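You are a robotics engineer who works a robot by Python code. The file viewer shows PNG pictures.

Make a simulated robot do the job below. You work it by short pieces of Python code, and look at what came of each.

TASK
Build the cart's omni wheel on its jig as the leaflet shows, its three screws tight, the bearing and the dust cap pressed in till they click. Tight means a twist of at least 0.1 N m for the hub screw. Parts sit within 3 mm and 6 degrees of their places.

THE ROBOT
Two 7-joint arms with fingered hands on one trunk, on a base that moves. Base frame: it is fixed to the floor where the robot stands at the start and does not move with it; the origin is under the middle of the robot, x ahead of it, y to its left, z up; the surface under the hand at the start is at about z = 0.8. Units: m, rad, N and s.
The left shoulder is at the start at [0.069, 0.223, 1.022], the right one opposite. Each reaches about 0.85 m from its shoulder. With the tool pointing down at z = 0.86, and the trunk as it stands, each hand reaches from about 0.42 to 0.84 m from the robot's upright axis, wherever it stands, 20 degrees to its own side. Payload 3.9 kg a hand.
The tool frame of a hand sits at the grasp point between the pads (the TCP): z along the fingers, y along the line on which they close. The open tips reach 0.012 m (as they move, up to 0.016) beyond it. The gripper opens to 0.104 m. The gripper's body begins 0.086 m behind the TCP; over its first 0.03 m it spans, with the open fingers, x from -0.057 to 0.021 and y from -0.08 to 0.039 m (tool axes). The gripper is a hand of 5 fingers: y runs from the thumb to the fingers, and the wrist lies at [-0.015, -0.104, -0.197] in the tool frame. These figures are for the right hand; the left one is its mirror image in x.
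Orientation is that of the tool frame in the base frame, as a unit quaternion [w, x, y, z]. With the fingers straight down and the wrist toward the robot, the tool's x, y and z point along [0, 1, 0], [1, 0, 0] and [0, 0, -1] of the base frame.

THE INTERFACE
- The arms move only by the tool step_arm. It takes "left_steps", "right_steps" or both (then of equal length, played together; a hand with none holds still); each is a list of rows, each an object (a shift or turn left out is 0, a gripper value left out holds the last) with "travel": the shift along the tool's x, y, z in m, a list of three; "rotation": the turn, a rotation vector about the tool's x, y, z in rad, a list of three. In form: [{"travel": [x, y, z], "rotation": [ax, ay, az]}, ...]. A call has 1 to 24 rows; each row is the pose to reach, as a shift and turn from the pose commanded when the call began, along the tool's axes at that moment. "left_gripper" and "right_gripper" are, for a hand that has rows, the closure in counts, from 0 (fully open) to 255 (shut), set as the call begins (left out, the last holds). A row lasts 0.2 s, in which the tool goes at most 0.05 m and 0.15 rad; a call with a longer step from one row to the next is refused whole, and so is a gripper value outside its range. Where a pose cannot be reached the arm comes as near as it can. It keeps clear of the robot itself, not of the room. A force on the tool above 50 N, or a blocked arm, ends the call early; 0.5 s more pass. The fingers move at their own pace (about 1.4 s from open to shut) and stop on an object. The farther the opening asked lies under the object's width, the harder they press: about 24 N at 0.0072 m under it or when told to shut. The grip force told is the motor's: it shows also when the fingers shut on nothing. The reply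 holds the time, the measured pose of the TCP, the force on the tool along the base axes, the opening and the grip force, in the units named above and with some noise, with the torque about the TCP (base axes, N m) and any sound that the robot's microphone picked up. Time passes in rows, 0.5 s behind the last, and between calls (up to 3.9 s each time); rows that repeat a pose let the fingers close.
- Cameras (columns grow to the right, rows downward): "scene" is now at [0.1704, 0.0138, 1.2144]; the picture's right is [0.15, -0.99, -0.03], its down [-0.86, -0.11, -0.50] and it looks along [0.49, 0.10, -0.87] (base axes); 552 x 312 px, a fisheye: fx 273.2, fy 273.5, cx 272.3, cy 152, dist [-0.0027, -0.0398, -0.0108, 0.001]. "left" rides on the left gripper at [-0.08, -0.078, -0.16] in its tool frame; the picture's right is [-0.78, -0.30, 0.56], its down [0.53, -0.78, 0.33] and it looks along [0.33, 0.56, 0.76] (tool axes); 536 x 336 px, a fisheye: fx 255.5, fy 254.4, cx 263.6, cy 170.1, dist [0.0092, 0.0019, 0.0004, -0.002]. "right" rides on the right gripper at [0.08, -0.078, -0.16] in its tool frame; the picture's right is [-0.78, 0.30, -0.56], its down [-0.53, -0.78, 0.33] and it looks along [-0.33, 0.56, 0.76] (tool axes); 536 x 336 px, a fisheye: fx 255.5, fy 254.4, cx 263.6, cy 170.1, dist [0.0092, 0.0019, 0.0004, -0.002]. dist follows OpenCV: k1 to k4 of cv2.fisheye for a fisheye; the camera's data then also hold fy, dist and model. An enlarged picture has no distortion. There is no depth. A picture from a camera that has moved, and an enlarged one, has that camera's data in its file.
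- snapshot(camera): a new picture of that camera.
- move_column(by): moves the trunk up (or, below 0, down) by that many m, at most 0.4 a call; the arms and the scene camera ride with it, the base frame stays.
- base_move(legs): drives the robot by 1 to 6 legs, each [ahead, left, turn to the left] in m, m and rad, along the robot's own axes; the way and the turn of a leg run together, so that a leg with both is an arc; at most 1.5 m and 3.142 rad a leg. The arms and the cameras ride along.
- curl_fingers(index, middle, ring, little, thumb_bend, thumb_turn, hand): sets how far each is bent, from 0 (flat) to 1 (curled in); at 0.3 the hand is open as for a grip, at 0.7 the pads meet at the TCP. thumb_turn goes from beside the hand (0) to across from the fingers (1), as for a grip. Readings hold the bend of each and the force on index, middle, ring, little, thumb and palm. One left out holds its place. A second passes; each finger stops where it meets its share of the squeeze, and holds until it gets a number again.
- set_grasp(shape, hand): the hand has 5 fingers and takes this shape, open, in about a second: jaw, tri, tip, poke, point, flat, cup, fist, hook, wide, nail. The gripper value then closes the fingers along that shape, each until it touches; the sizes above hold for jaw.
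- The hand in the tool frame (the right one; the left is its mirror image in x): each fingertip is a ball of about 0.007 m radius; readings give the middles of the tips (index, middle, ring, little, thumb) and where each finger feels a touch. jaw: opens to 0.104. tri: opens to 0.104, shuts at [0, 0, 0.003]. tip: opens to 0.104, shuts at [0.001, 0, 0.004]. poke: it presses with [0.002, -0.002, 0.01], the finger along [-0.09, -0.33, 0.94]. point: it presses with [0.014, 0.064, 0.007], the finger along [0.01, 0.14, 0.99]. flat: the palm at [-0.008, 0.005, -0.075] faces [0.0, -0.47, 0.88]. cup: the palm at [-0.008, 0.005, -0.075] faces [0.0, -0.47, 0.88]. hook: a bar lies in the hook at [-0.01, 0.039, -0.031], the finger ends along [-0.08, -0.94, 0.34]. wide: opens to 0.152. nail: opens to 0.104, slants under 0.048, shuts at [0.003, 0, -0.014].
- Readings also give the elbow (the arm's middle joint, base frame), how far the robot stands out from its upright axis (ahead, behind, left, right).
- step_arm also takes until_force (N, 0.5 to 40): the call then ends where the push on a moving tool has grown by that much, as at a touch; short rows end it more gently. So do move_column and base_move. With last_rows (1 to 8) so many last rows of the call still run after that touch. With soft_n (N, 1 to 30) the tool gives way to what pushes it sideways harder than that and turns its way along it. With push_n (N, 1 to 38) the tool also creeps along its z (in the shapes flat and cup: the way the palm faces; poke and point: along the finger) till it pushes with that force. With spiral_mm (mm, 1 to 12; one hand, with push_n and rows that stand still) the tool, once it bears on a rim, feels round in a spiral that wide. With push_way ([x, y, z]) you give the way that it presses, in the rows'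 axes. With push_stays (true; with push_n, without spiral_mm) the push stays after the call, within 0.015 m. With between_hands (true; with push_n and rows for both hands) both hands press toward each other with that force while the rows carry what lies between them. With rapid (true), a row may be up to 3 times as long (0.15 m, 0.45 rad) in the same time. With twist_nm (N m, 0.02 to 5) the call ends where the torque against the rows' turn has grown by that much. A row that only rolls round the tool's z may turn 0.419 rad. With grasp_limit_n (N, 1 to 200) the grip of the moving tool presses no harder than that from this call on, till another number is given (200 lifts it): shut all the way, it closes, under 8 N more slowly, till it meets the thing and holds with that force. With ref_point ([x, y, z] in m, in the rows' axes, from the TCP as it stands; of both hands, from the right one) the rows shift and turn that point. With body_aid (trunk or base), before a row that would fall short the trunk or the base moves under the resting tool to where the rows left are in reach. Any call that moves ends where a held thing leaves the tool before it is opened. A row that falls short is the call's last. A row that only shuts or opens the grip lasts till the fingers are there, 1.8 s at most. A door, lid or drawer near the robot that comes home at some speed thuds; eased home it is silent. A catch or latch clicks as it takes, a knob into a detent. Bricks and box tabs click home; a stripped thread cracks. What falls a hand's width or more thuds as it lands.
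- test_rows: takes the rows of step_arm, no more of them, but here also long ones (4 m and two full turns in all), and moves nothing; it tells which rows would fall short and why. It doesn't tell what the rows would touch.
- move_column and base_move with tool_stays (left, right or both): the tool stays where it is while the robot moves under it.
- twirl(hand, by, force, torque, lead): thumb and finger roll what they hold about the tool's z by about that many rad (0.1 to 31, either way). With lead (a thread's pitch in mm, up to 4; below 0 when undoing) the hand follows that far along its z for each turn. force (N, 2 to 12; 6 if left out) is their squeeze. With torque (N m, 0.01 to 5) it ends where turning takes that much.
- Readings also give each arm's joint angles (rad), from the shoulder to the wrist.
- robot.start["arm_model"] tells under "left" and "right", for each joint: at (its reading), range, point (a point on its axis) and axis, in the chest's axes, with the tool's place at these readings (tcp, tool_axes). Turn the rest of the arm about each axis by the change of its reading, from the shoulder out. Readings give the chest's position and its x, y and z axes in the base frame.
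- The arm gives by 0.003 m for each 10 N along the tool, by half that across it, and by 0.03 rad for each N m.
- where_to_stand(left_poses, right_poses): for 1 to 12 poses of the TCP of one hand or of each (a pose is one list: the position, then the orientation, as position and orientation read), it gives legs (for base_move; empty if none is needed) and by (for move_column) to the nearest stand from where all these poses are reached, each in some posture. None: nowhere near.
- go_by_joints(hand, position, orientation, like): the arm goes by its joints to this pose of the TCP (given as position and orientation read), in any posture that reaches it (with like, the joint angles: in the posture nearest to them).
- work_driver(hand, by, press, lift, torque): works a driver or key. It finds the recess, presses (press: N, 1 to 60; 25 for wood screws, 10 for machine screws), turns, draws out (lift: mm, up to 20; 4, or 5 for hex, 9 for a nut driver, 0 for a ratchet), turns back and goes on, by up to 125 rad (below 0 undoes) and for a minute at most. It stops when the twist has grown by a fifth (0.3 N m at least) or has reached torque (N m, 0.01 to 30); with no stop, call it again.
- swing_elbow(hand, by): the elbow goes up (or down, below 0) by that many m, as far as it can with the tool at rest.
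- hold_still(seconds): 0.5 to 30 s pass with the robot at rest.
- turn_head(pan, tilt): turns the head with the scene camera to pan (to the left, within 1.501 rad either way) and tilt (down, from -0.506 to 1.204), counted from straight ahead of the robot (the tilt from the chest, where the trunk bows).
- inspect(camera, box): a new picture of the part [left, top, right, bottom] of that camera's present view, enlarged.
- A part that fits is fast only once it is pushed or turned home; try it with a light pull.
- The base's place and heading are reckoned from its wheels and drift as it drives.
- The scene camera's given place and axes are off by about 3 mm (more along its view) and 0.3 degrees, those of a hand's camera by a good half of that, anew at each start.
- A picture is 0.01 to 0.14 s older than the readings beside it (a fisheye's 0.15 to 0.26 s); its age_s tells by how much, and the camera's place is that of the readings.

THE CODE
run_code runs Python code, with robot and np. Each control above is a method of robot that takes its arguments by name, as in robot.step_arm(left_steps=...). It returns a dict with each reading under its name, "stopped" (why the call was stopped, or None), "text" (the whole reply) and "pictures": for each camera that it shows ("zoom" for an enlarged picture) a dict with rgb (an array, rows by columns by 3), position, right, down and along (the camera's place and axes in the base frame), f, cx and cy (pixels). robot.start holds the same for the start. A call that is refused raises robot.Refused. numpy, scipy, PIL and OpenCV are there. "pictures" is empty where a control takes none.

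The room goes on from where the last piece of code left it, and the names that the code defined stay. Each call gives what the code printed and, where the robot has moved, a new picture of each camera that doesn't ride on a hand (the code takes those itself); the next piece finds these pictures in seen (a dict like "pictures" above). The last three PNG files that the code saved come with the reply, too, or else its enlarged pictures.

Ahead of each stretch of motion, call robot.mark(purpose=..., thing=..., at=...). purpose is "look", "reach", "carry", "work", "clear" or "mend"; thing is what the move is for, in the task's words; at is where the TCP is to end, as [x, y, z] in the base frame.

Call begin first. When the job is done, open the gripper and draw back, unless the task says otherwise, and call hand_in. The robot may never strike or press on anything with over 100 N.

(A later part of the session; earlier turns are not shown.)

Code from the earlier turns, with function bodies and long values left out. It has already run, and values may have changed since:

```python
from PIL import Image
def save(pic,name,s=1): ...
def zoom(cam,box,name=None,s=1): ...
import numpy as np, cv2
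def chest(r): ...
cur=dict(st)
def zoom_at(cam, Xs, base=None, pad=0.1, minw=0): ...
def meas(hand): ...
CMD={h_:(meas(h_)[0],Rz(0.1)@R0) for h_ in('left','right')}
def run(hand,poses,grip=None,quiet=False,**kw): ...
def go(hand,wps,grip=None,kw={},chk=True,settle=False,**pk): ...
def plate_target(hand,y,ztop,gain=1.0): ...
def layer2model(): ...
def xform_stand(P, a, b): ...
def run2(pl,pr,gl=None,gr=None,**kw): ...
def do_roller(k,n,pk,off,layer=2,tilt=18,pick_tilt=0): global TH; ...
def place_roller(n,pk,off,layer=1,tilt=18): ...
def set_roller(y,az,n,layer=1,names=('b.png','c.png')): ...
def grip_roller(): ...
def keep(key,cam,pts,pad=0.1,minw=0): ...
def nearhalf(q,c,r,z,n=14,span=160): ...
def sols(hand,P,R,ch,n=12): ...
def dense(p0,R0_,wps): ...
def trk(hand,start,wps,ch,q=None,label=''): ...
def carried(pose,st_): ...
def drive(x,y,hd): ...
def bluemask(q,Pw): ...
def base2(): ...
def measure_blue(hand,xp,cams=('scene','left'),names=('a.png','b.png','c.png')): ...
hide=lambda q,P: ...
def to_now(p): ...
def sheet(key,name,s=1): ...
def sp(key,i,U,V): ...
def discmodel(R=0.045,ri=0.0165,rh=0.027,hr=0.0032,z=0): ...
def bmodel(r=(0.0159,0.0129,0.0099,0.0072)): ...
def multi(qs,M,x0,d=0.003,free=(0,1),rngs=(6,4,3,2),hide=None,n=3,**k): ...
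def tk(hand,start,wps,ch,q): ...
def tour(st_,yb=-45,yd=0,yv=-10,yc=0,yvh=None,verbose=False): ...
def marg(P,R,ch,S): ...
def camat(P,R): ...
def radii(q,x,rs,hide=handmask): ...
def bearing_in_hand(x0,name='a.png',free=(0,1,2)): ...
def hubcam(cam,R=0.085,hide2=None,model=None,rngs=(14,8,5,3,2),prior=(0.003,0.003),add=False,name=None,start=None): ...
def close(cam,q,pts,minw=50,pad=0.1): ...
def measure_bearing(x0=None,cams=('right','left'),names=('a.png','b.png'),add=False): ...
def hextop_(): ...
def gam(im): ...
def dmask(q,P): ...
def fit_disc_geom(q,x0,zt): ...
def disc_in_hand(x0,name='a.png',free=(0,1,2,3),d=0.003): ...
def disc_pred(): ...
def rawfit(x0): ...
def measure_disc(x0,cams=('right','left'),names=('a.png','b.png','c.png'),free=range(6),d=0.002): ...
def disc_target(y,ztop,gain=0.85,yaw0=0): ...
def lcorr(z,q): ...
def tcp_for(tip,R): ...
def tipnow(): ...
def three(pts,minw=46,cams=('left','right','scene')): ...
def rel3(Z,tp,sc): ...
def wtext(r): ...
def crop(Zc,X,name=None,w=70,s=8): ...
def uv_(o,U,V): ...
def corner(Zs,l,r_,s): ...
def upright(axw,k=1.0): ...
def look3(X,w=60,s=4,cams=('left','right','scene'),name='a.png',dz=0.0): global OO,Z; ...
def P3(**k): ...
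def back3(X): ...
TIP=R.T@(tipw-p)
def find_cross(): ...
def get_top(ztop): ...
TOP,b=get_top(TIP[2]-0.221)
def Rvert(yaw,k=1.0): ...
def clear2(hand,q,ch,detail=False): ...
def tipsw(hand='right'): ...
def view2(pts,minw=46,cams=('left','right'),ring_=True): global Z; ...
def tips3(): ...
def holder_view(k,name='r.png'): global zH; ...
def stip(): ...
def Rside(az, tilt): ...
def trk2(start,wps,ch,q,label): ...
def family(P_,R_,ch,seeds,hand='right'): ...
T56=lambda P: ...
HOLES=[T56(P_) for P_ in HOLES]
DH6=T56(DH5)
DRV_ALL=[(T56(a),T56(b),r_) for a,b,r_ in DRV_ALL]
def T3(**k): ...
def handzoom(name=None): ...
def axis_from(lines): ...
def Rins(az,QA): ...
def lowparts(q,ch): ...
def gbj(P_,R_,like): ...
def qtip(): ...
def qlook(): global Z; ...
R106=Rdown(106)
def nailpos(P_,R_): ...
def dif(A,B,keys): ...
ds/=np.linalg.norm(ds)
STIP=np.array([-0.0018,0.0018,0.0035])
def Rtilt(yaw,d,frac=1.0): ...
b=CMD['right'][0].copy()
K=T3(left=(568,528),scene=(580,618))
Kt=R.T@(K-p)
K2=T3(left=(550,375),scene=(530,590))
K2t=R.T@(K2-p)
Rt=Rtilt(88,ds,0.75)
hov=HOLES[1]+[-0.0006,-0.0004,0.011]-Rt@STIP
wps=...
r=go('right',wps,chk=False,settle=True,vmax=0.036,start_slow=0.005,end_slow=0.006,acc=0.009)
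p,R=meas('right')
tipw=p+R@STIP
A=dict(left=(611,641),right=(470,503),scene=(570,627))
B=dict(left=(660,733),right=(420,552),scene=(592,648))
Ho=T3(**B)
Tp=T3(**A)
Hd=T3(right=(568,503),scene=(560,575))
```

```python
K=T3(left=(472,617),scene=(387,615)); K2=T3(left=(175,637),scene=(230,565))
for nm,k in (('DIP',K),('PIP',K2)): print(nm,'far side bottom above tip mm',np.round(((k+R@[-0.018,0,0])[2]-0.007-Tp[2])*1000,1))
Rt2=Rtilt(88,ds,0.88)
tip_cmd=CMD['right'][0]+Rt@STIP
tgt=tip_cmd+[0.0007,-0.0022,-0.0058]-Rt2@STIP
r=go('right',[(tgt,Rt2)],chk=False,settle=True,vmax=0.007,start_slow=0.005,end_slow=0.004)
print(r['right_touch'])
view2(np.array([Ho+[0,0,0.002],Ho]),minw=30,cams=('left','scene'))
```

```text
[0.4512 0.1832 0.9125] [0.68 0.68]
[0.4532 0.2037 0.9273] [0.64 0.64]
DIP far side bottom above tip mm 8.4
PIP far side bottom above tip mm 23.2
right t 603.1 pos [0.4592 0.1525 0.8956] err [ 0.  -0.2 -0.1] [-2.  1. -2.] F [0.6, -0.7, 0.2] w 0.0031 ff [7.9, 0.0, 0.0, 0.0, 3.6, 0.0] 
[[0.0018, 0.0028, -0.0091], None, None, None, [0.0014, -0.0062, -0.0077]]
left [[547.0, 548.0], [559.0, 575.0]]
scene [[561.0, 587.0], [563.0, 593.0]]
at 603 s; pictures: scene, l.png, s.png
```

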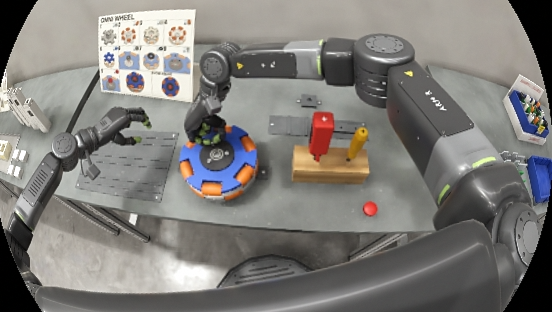

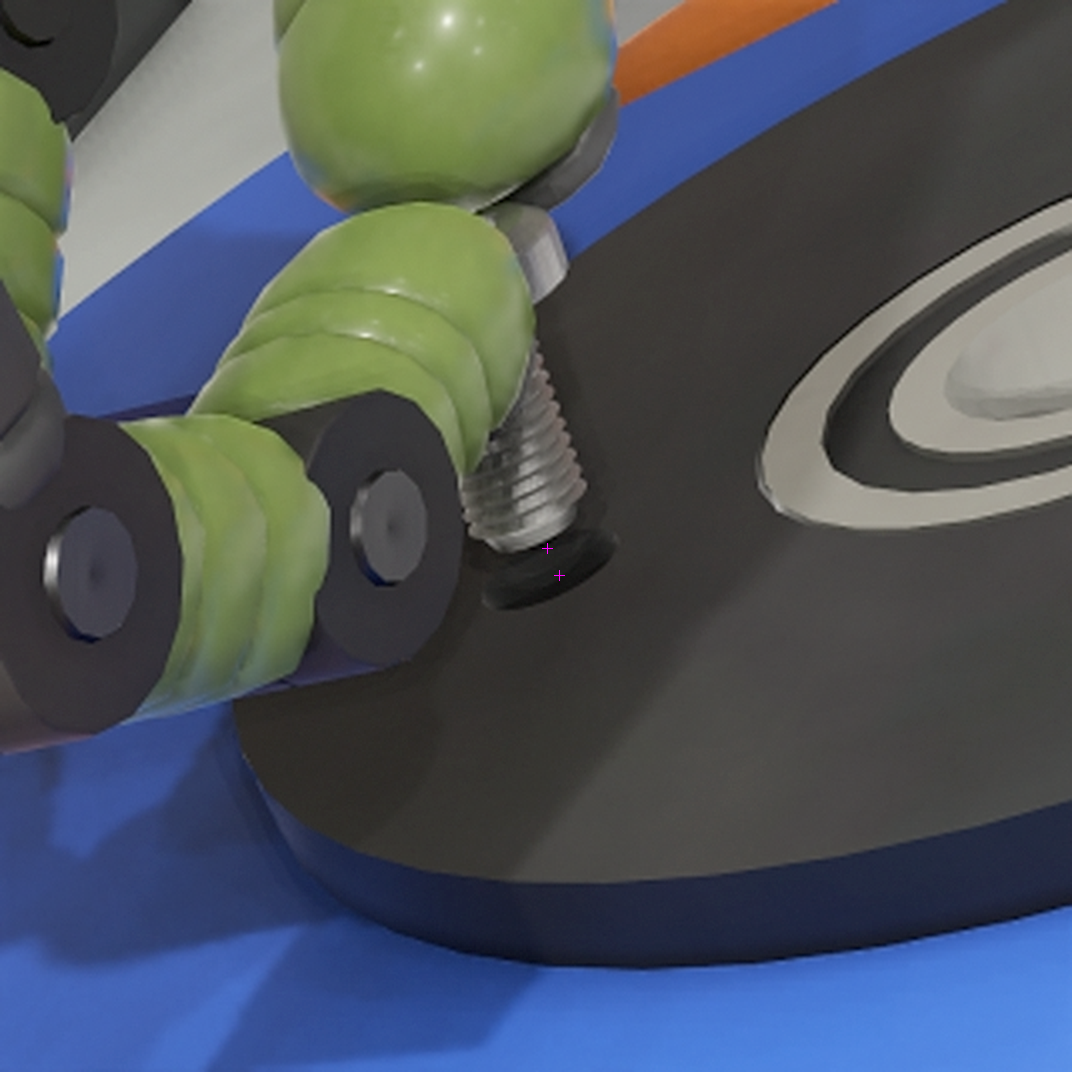

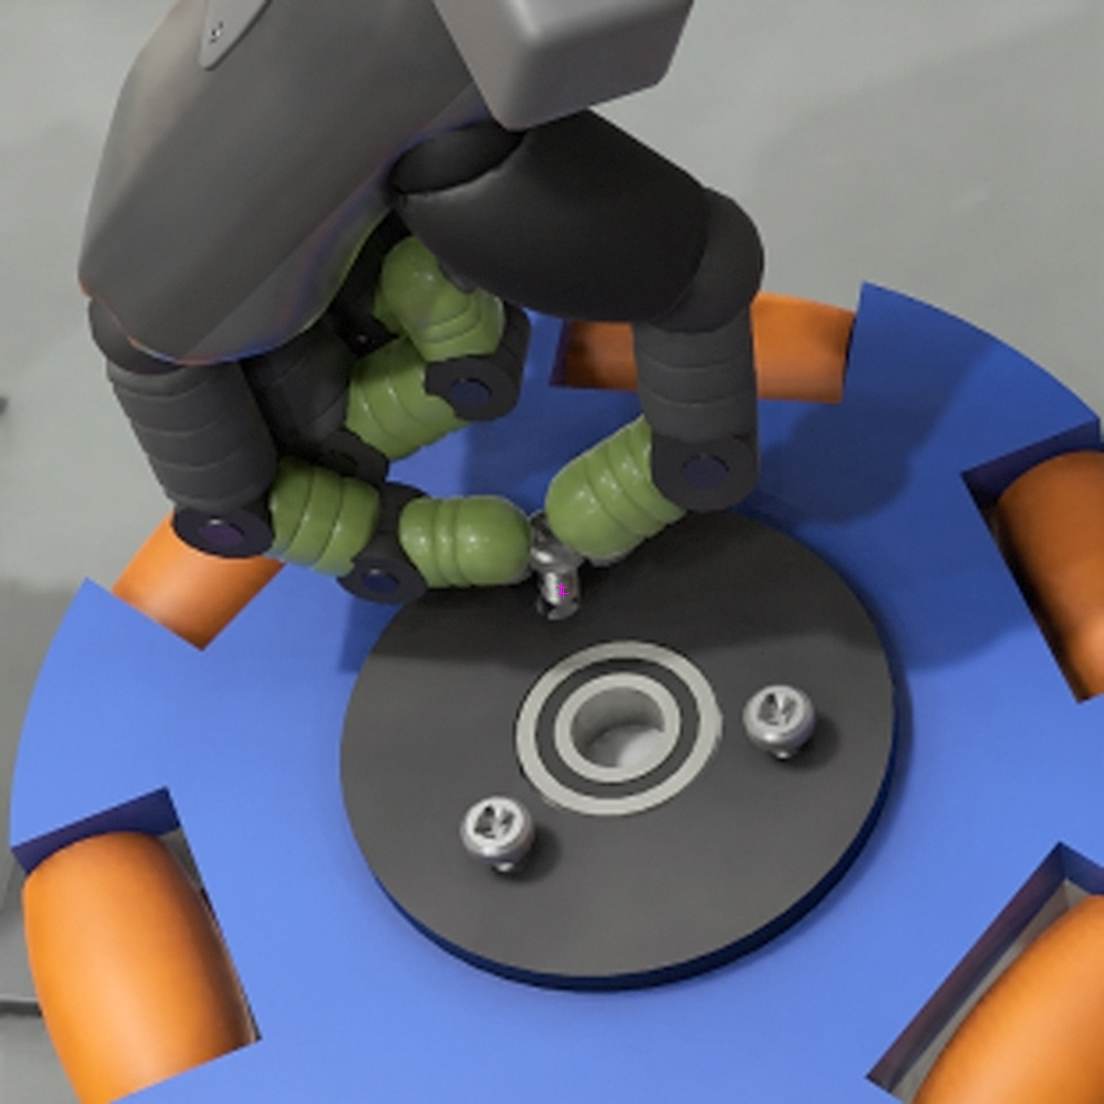

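```python
def crop(c_,box,name,g=0.6,W=960):
    im=Image.open(c_[0]+'.png').crop(box); k=W/im.size[0]; a=np.array(im.resize((W,int(im.size[1]*k)),Image.LANCZOS)); a=(255*(a/255.)**g).astype(np.uint8); Image.fromarray(a).save(name); return k
crop('left',(440,440,680,680),'zl.png'); crop('scene',(500,520,620,640),'zs.png')
```

```text
at 603 s; pictures: zl.png, zs.png
```

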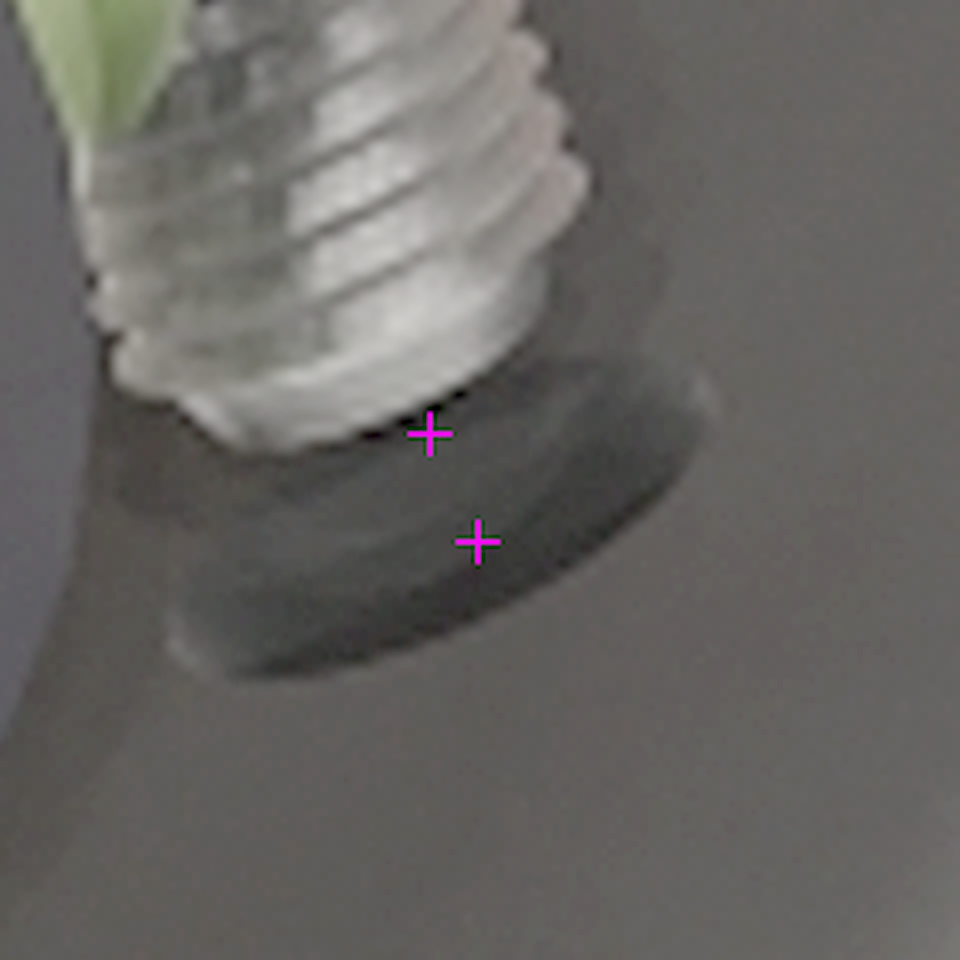

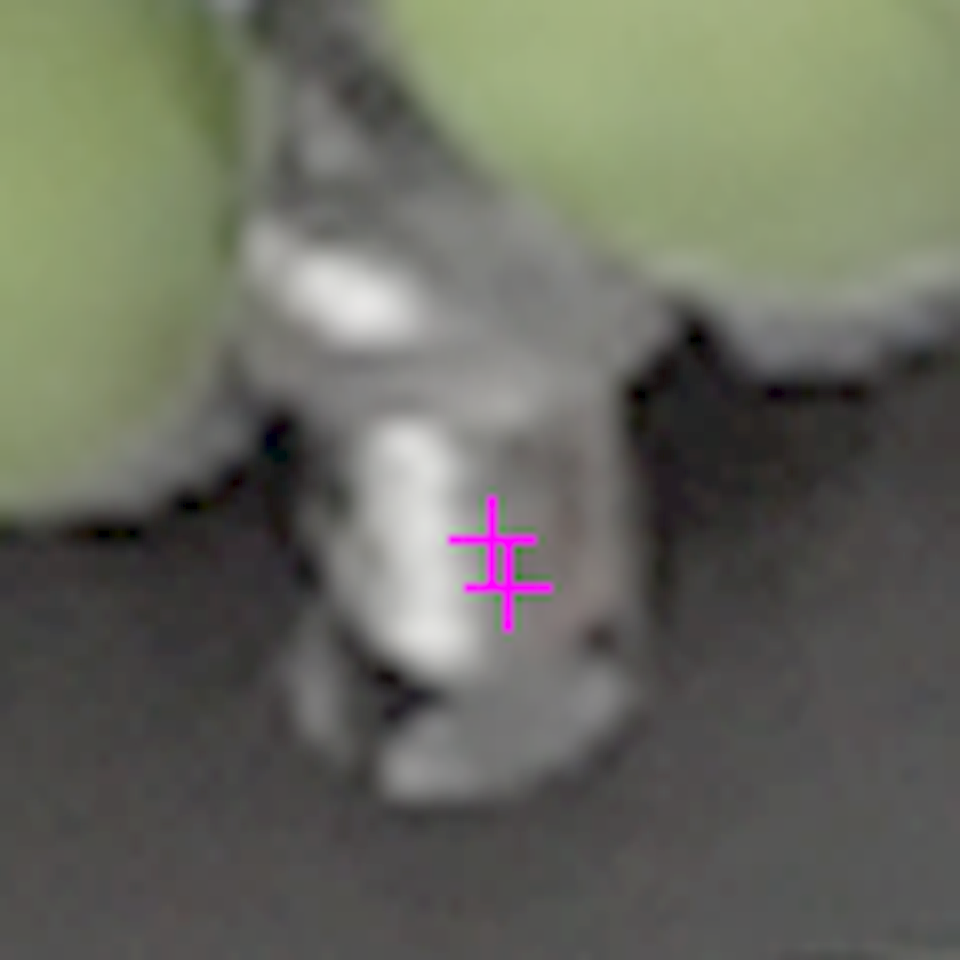

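```python
A=dict(left=(536,528),scene=(560.6,592)); B=dict(left=(550.5,569.5),scene=(557.8,600))
print(np.round(dif(A,B,('left','scene'))*1000,1))
```

```text
[-0.1  0.9 -2.3]
at 603 s; pictures: none, as the robot has not moved
```

```python
tgt=CMD['right'][0]+[-0.0001,0.0008,-0.002]
r=go('right',[(tgt,Rt2)],chk=False,settle=True,vmax=0.003,start_slow=0.002,end_slow=0.002)
print(r['right_touch'],r['right_finger forces'])
view2(np.array([Ho+[0,0,0.002],Ho]),minw=30,cams=('left','scene'))
crop('left',(400,340,700,640),'zl.png'); crop('scene',(500,520,620,640),'zs.png')
```

```text
right t 604.0 pos [0.4575 0.1531 0.8943] err [-1.6 -0.4  0.6] [-2.  1. -2.] F [-0.3, 0.2, 0.7] w 0.0031 ff [7.8, 0.1, 0.0, 0.0, 3.7, 0.1] 
[[0.0021, 0.0023, -0.0086], None, None, None, [0.0016, -0.0074, -0.0076]] [7.8, 0.1, 0.0, 0.0, 3.7, 0.1]
left [[547.0, 548.0], [559.0, 575.0]]
scene [[561.0, 587.0], [563.0, 594.0]]
at 604 s; pictures: scene, s.png, zl.png, zs.png
```

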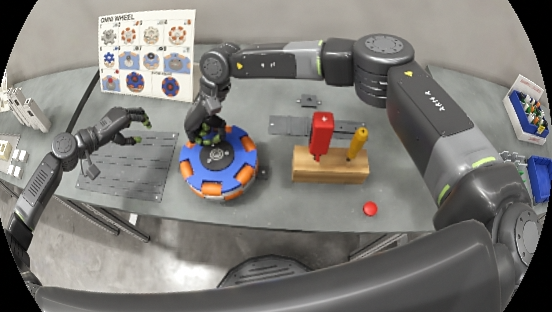

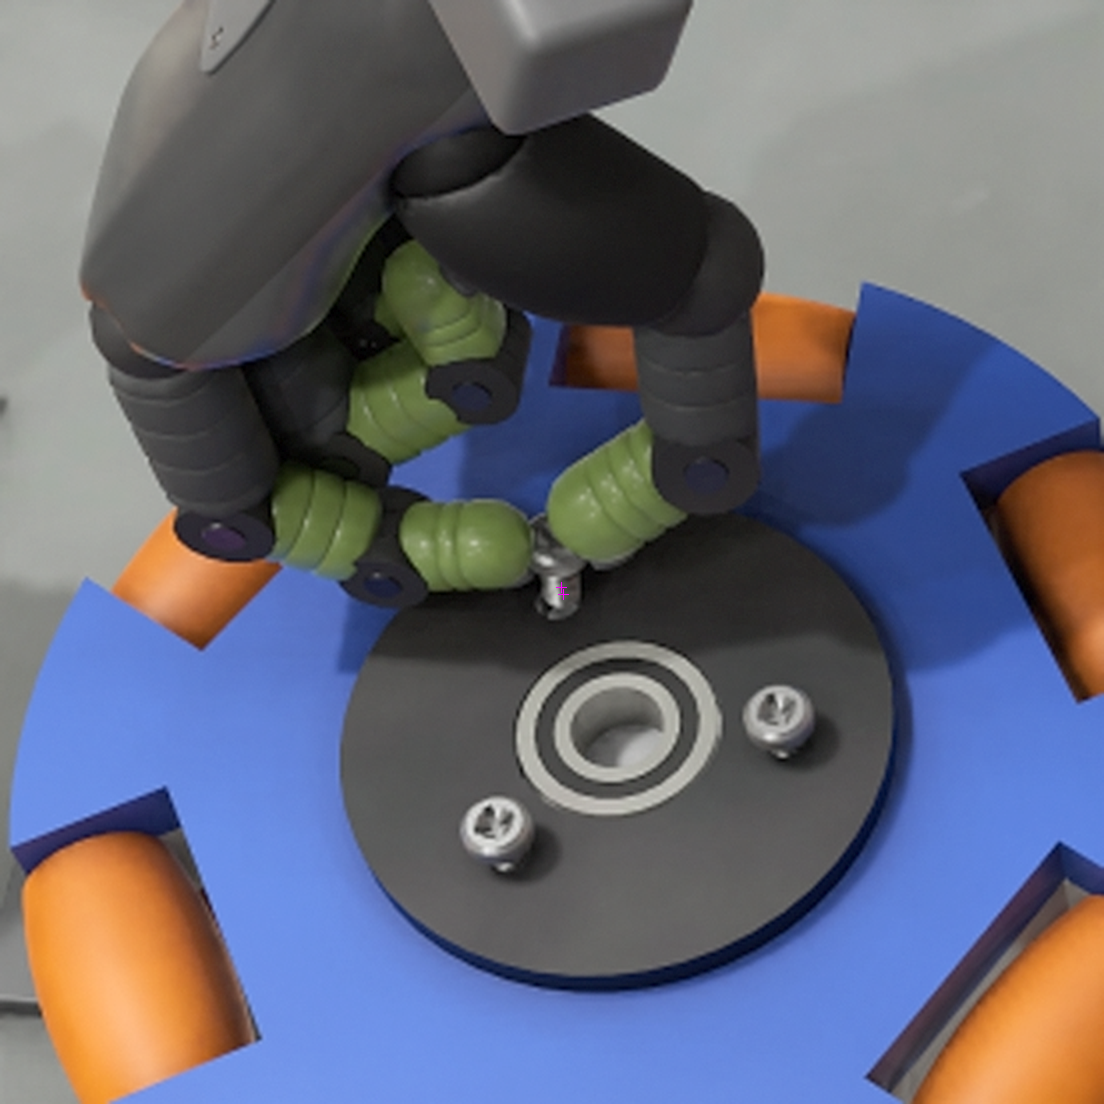

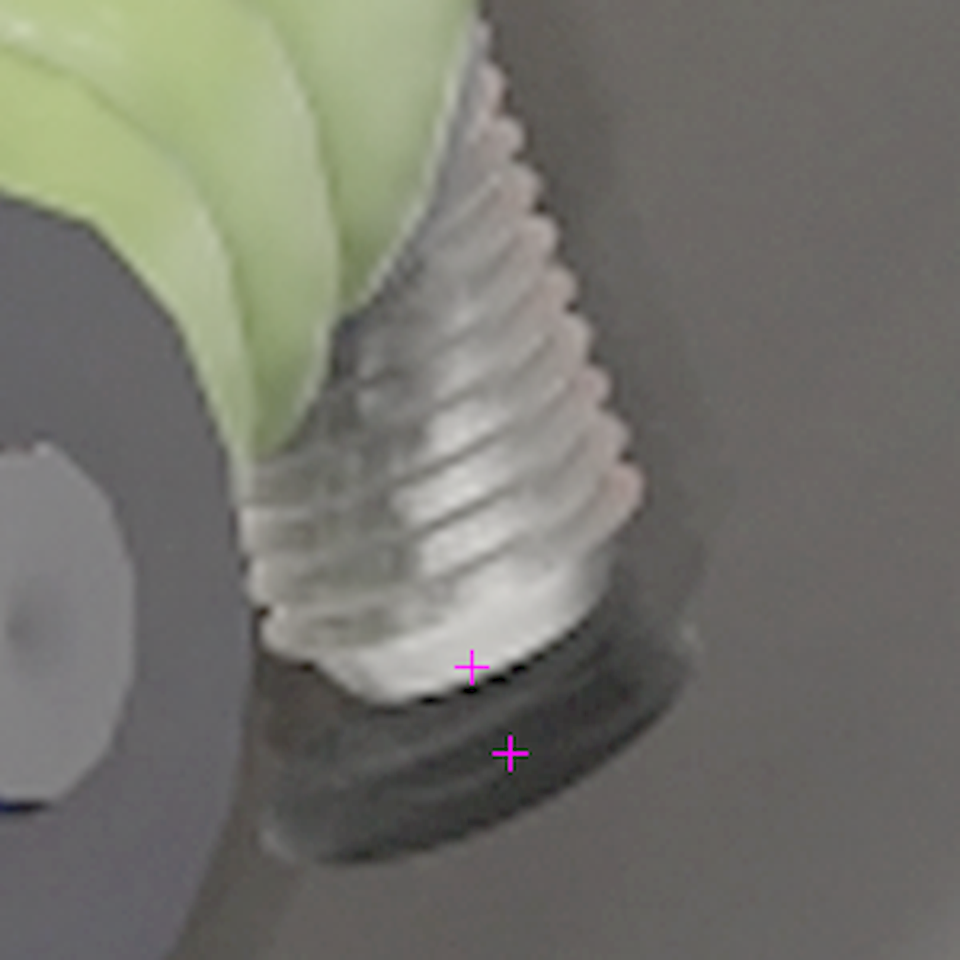

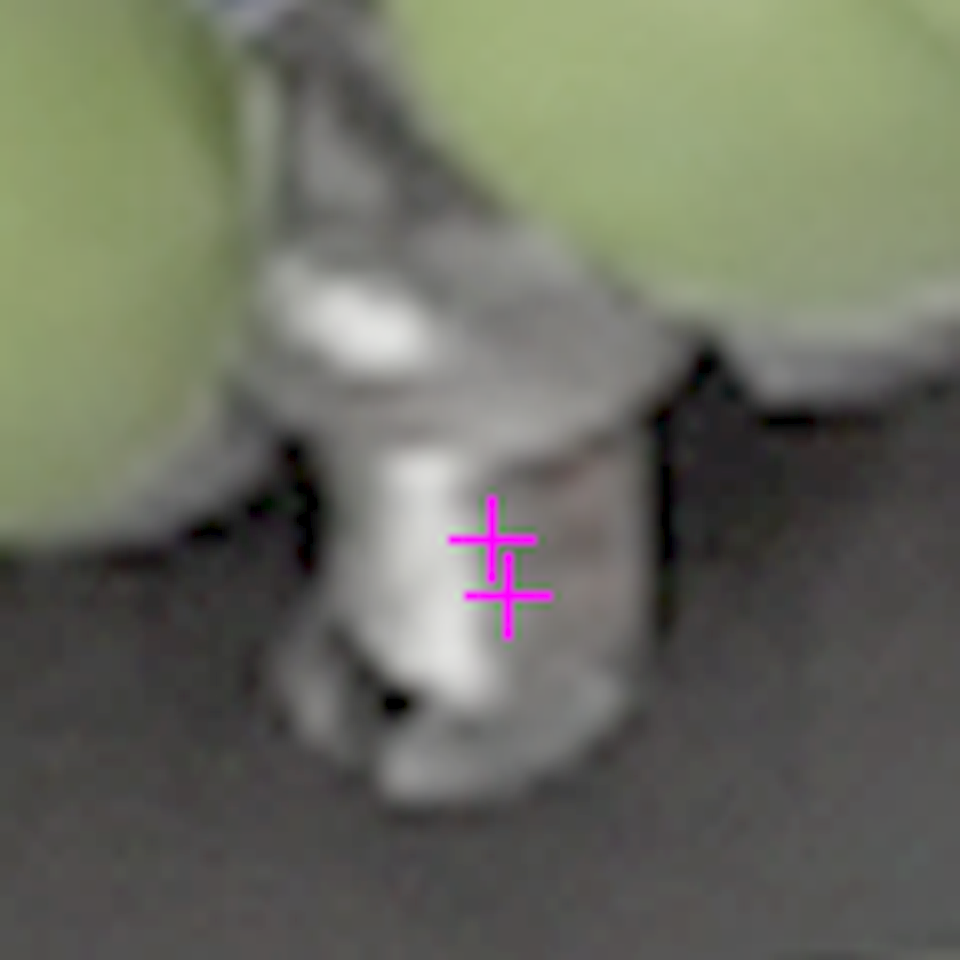

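```python
A=dict(left=(550,535.3),scene=(562.2,595)); B=dict(left=(549.4,570.6),scene=(557.3,600))
print(np.round(dif(A,B,('left','scene'))*1000,1))
```

```text
[ 0.2  1.1 -1.6]
at 604 s; pictures: none, as the robot has not moved
```

```python
tgt=CMD['right'][0]+[0.0004,0.0011,-0.001]
r=go('right',[(tgt,Rt2)],chk=False,settle=True,vmax=0.003,start_slow=0.002,end_slow=0.002)
print(r['right_touch'],r['right_finger forces'])
view2(np.array([Ho+[0,0,0.002],Ho]),minw=30,cams=('left','scene'))
crop('left',(400,340,700,640),'zl.png'); crop('scene',(500,520,620,640),'zs.png')
```

```text
right t 604.7 pos [0.4585 0.1546 0.8929] err [-1.   0.   0.2] [-2.  1. -2.] F [-0.1, 0.2, -1.5] w 0.0031 ff [7.9, 0.0, 0.0, 0.0, 3.6, 0.0] 
[[0.0019, 0.0019, -0.0086], None, None, None, [0.0017, -0.0071, -0.0081]] [7.9, 0.0, 0.0, 0.0, 3.6, 0.0]
left [[547.0, 547.0], [559.0, 575.0]]
scene [[561.0, 587.0], [563.0, 594.0]]
at 605 s; pictures: scene, s.png, zl.png, zs.png
```

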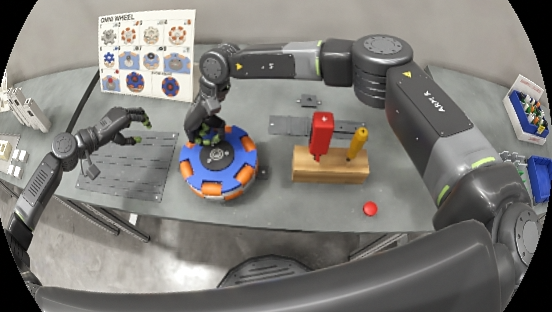

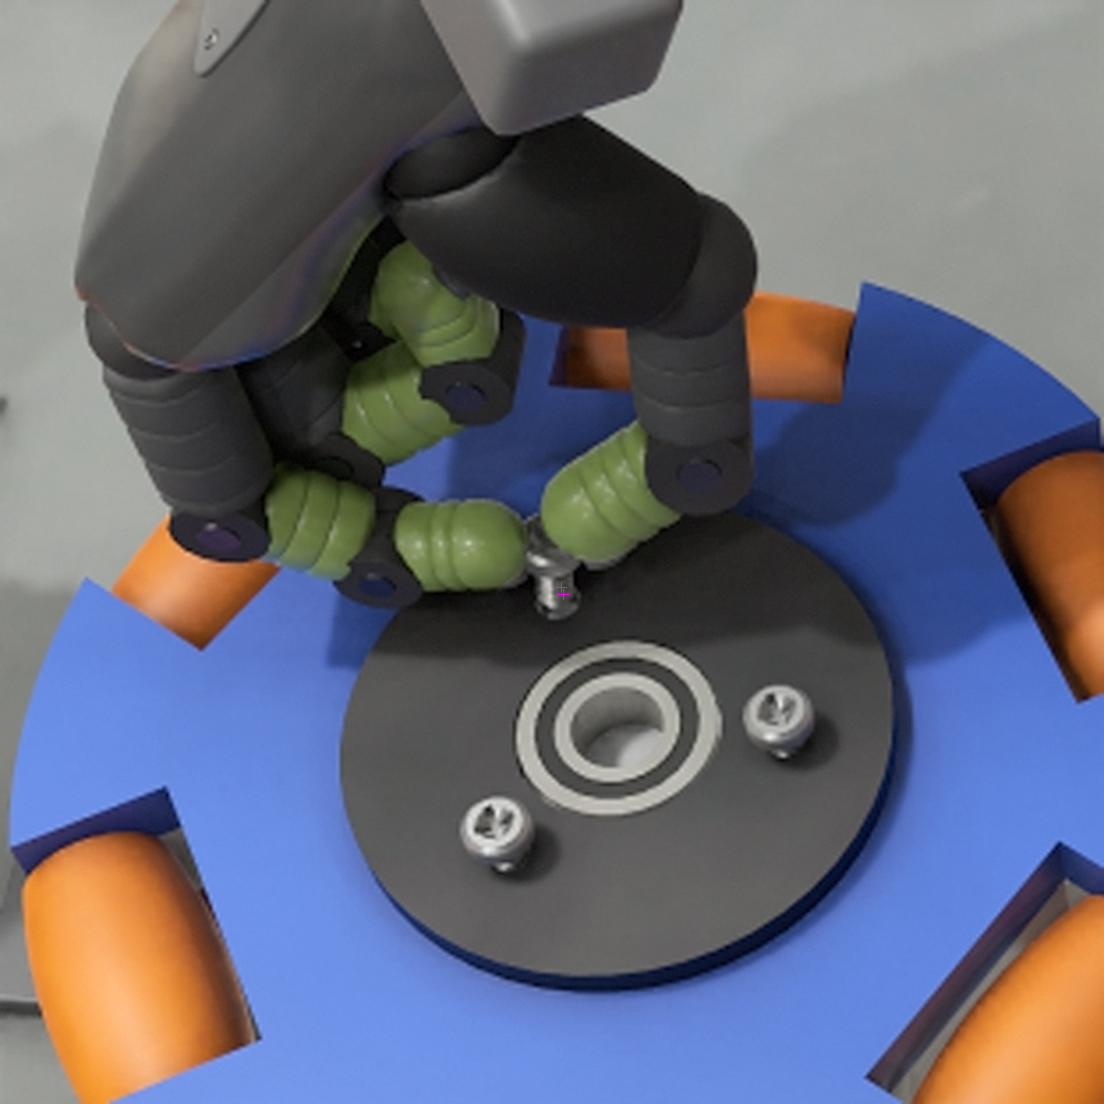

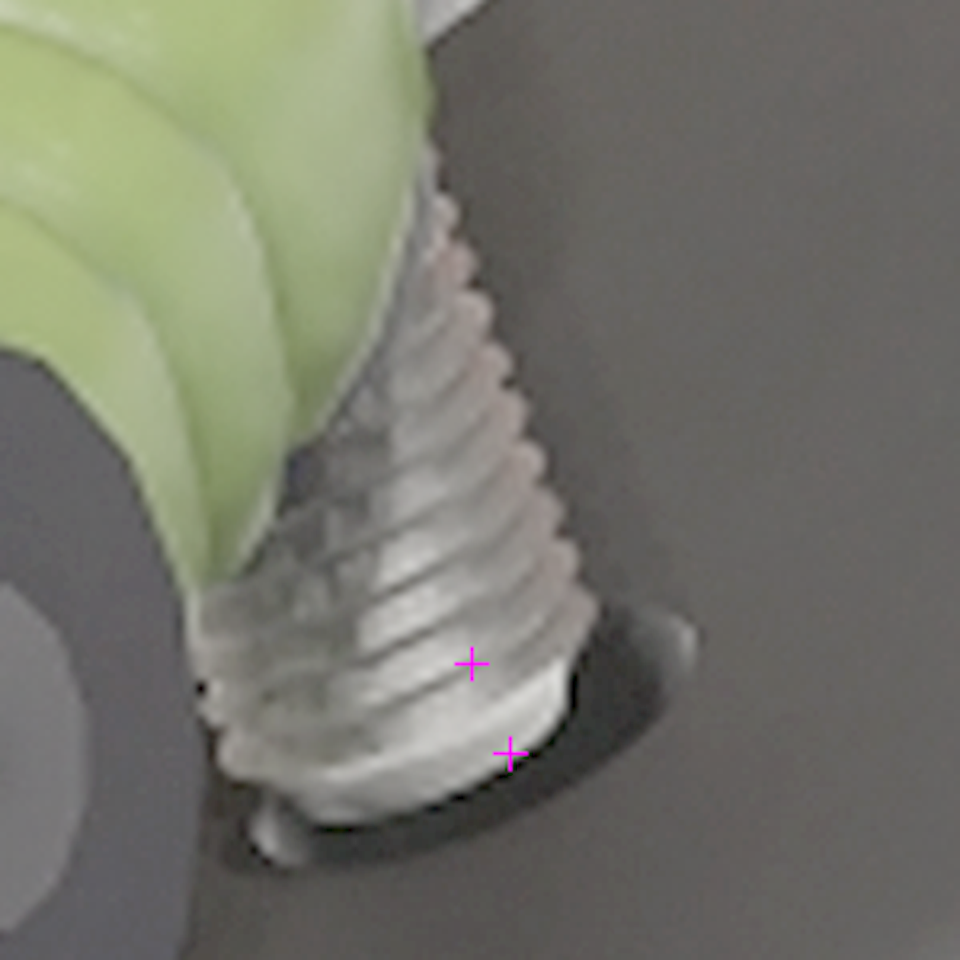

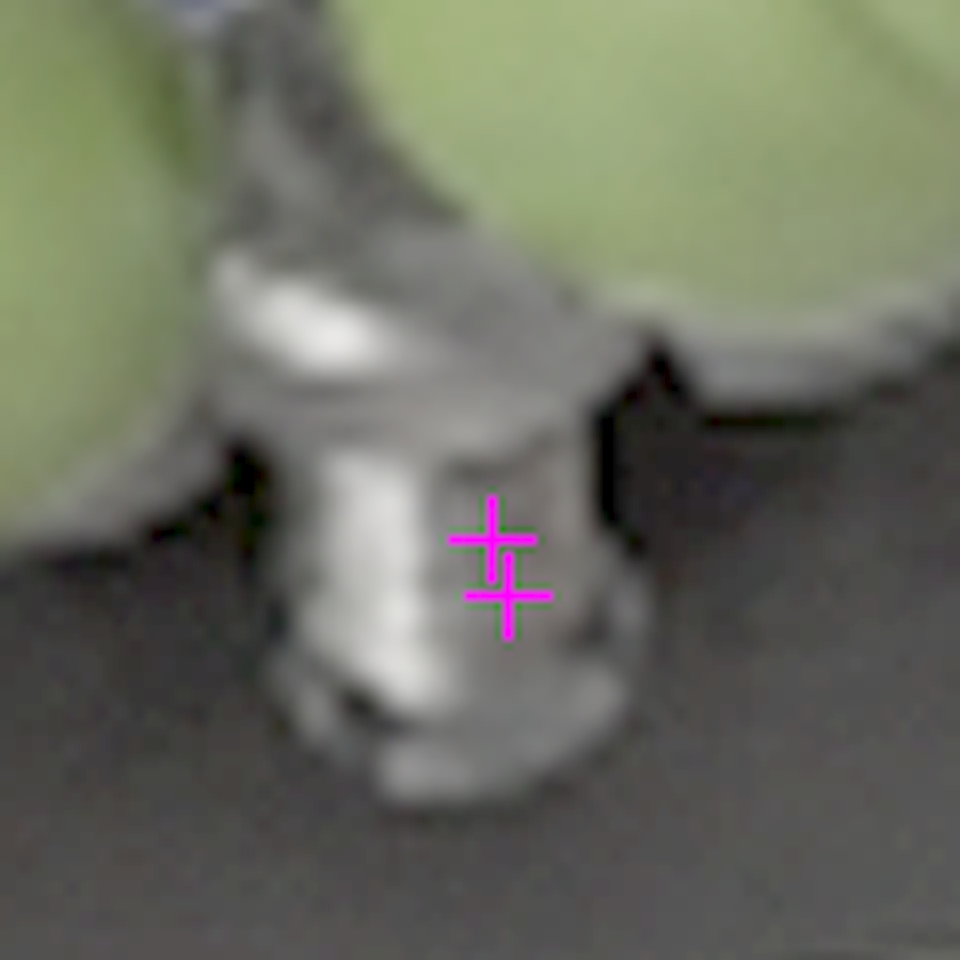

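```python
c=CMD['right'][0].copy()
ps=[(c+[-0.0005,0,-0.0008],Rt2),(c+[-0.0005,0.0001,-0.002],Rt2),(c+[-0.0004,0.0002,-0.0035],Rt2),(c+[-0.0004,0.0003,-0.005],Rt2),(c+[-0.0004,0.0003,-0.005],Rt2)]
r=run('right',ps,until_force=1.5)
print(r['stopped'],r['right_touch'],r['right_finger forces'])
view2(np.array([Ho+[0,0,0.002],Ho]),minw=30,cams=('left','scene'))
```

```text
right t 606.1 pos [0.4588 0.1549 0.887 ] err [-0.3  0.  -0.7] [-2.  1. -2.] F [-0.4, 1.0, 0.4] w 0.0031 ff [7.8, 0.1, 0.0, 0.0, 3.7, 0.0] 
None [[0.0019, 0.0021, -0.0085], None, None, None, [0.001, -0.0064, -0.0081]] [7.8, 0.1, 0.0, 0.0, 3.7, 0.0]
left [[547.0, 547.0], [559.0, 575.0]]
scene [[561.0, 587.0], [563.0, 594.0]]
at 606 s; pictures: scene, l.png, s.png
```

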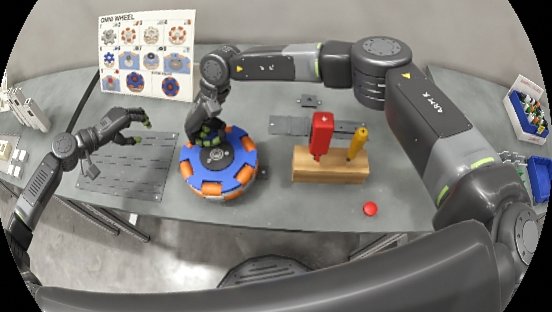

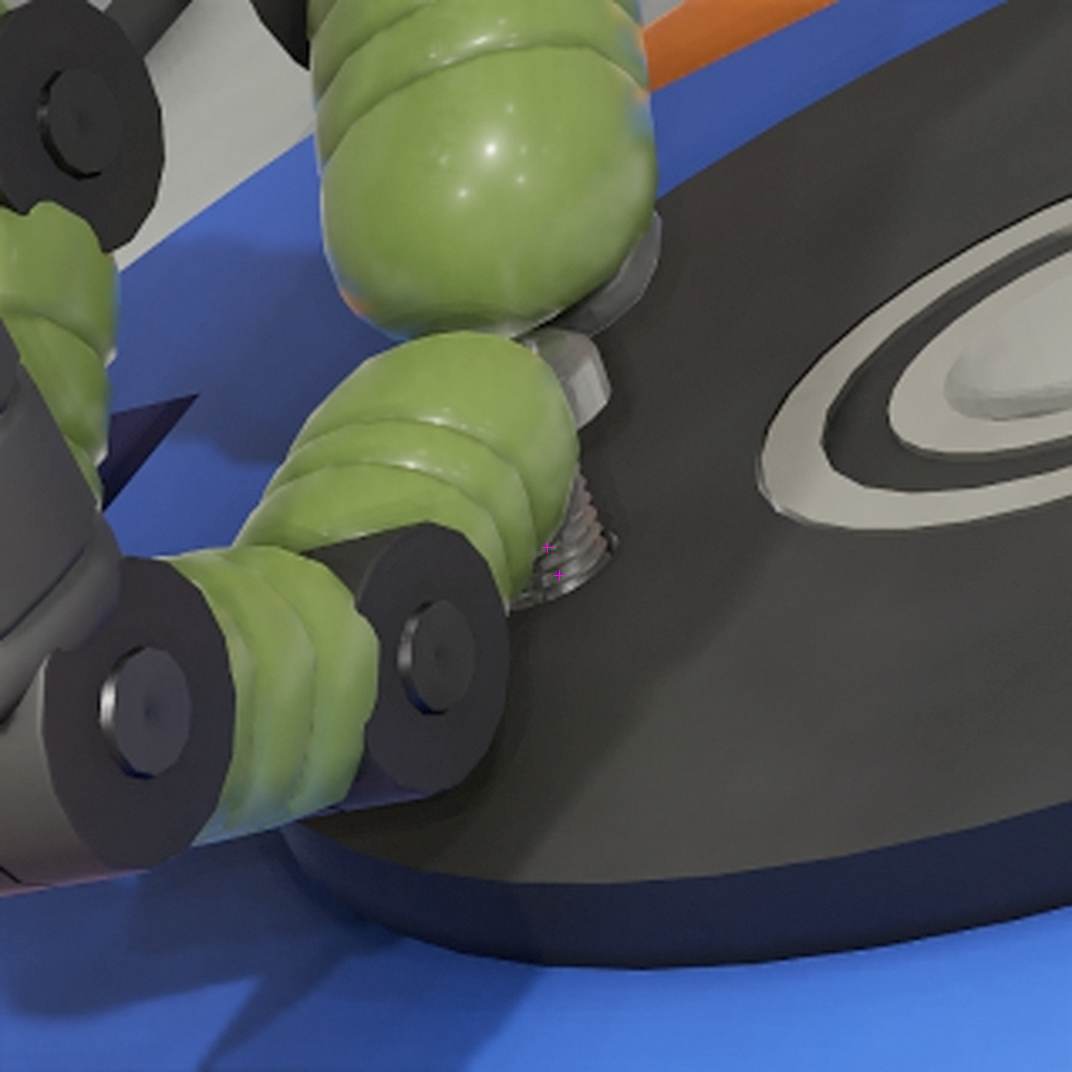

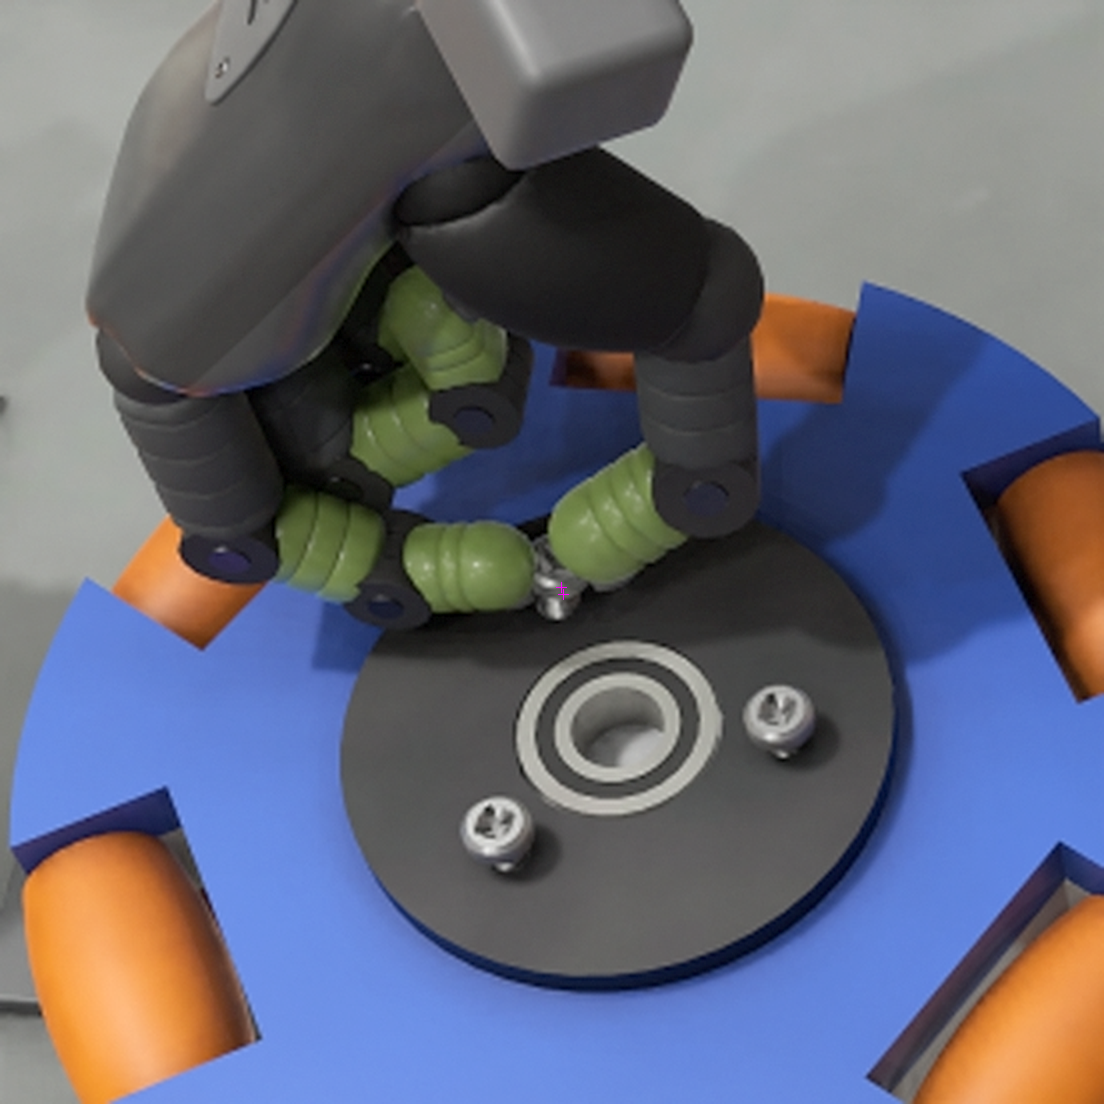

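```python
print(DH6, DRV_ALL)
z=zoom_at('scene',np.array([DH6+[0,0,0.0],DH6+[0,0,0.16]]),pad=0.02); save(z,'a.png',2)
z=zoom_at('left',np.array([DH6+[0,0,0.0],DH6+[0,0,0.16]]),pad=0.02); save(z,'b.png',2)
z=zoom('scene',[95,62,160,102]); save(z,'c.png',2)
print(TIP,TOP)
```

```text
[ 0.404  -0.0937  0.8704] [(array([ 0.4049, -0.0944,  0.86  ]), array([ 0.4034, -0.0945,  1.015 ]), 0.028), (array([ 0.3914, -0.1789,  0.86  ]), array([ 0.3914, -0.1789,  0.985 ]), 0.017)]
[-0.0034  0.0006  0.179 ] [ 0.007 -0.002 -0.042]
at 606 s; pictures: a.png, b.png, c.png
```

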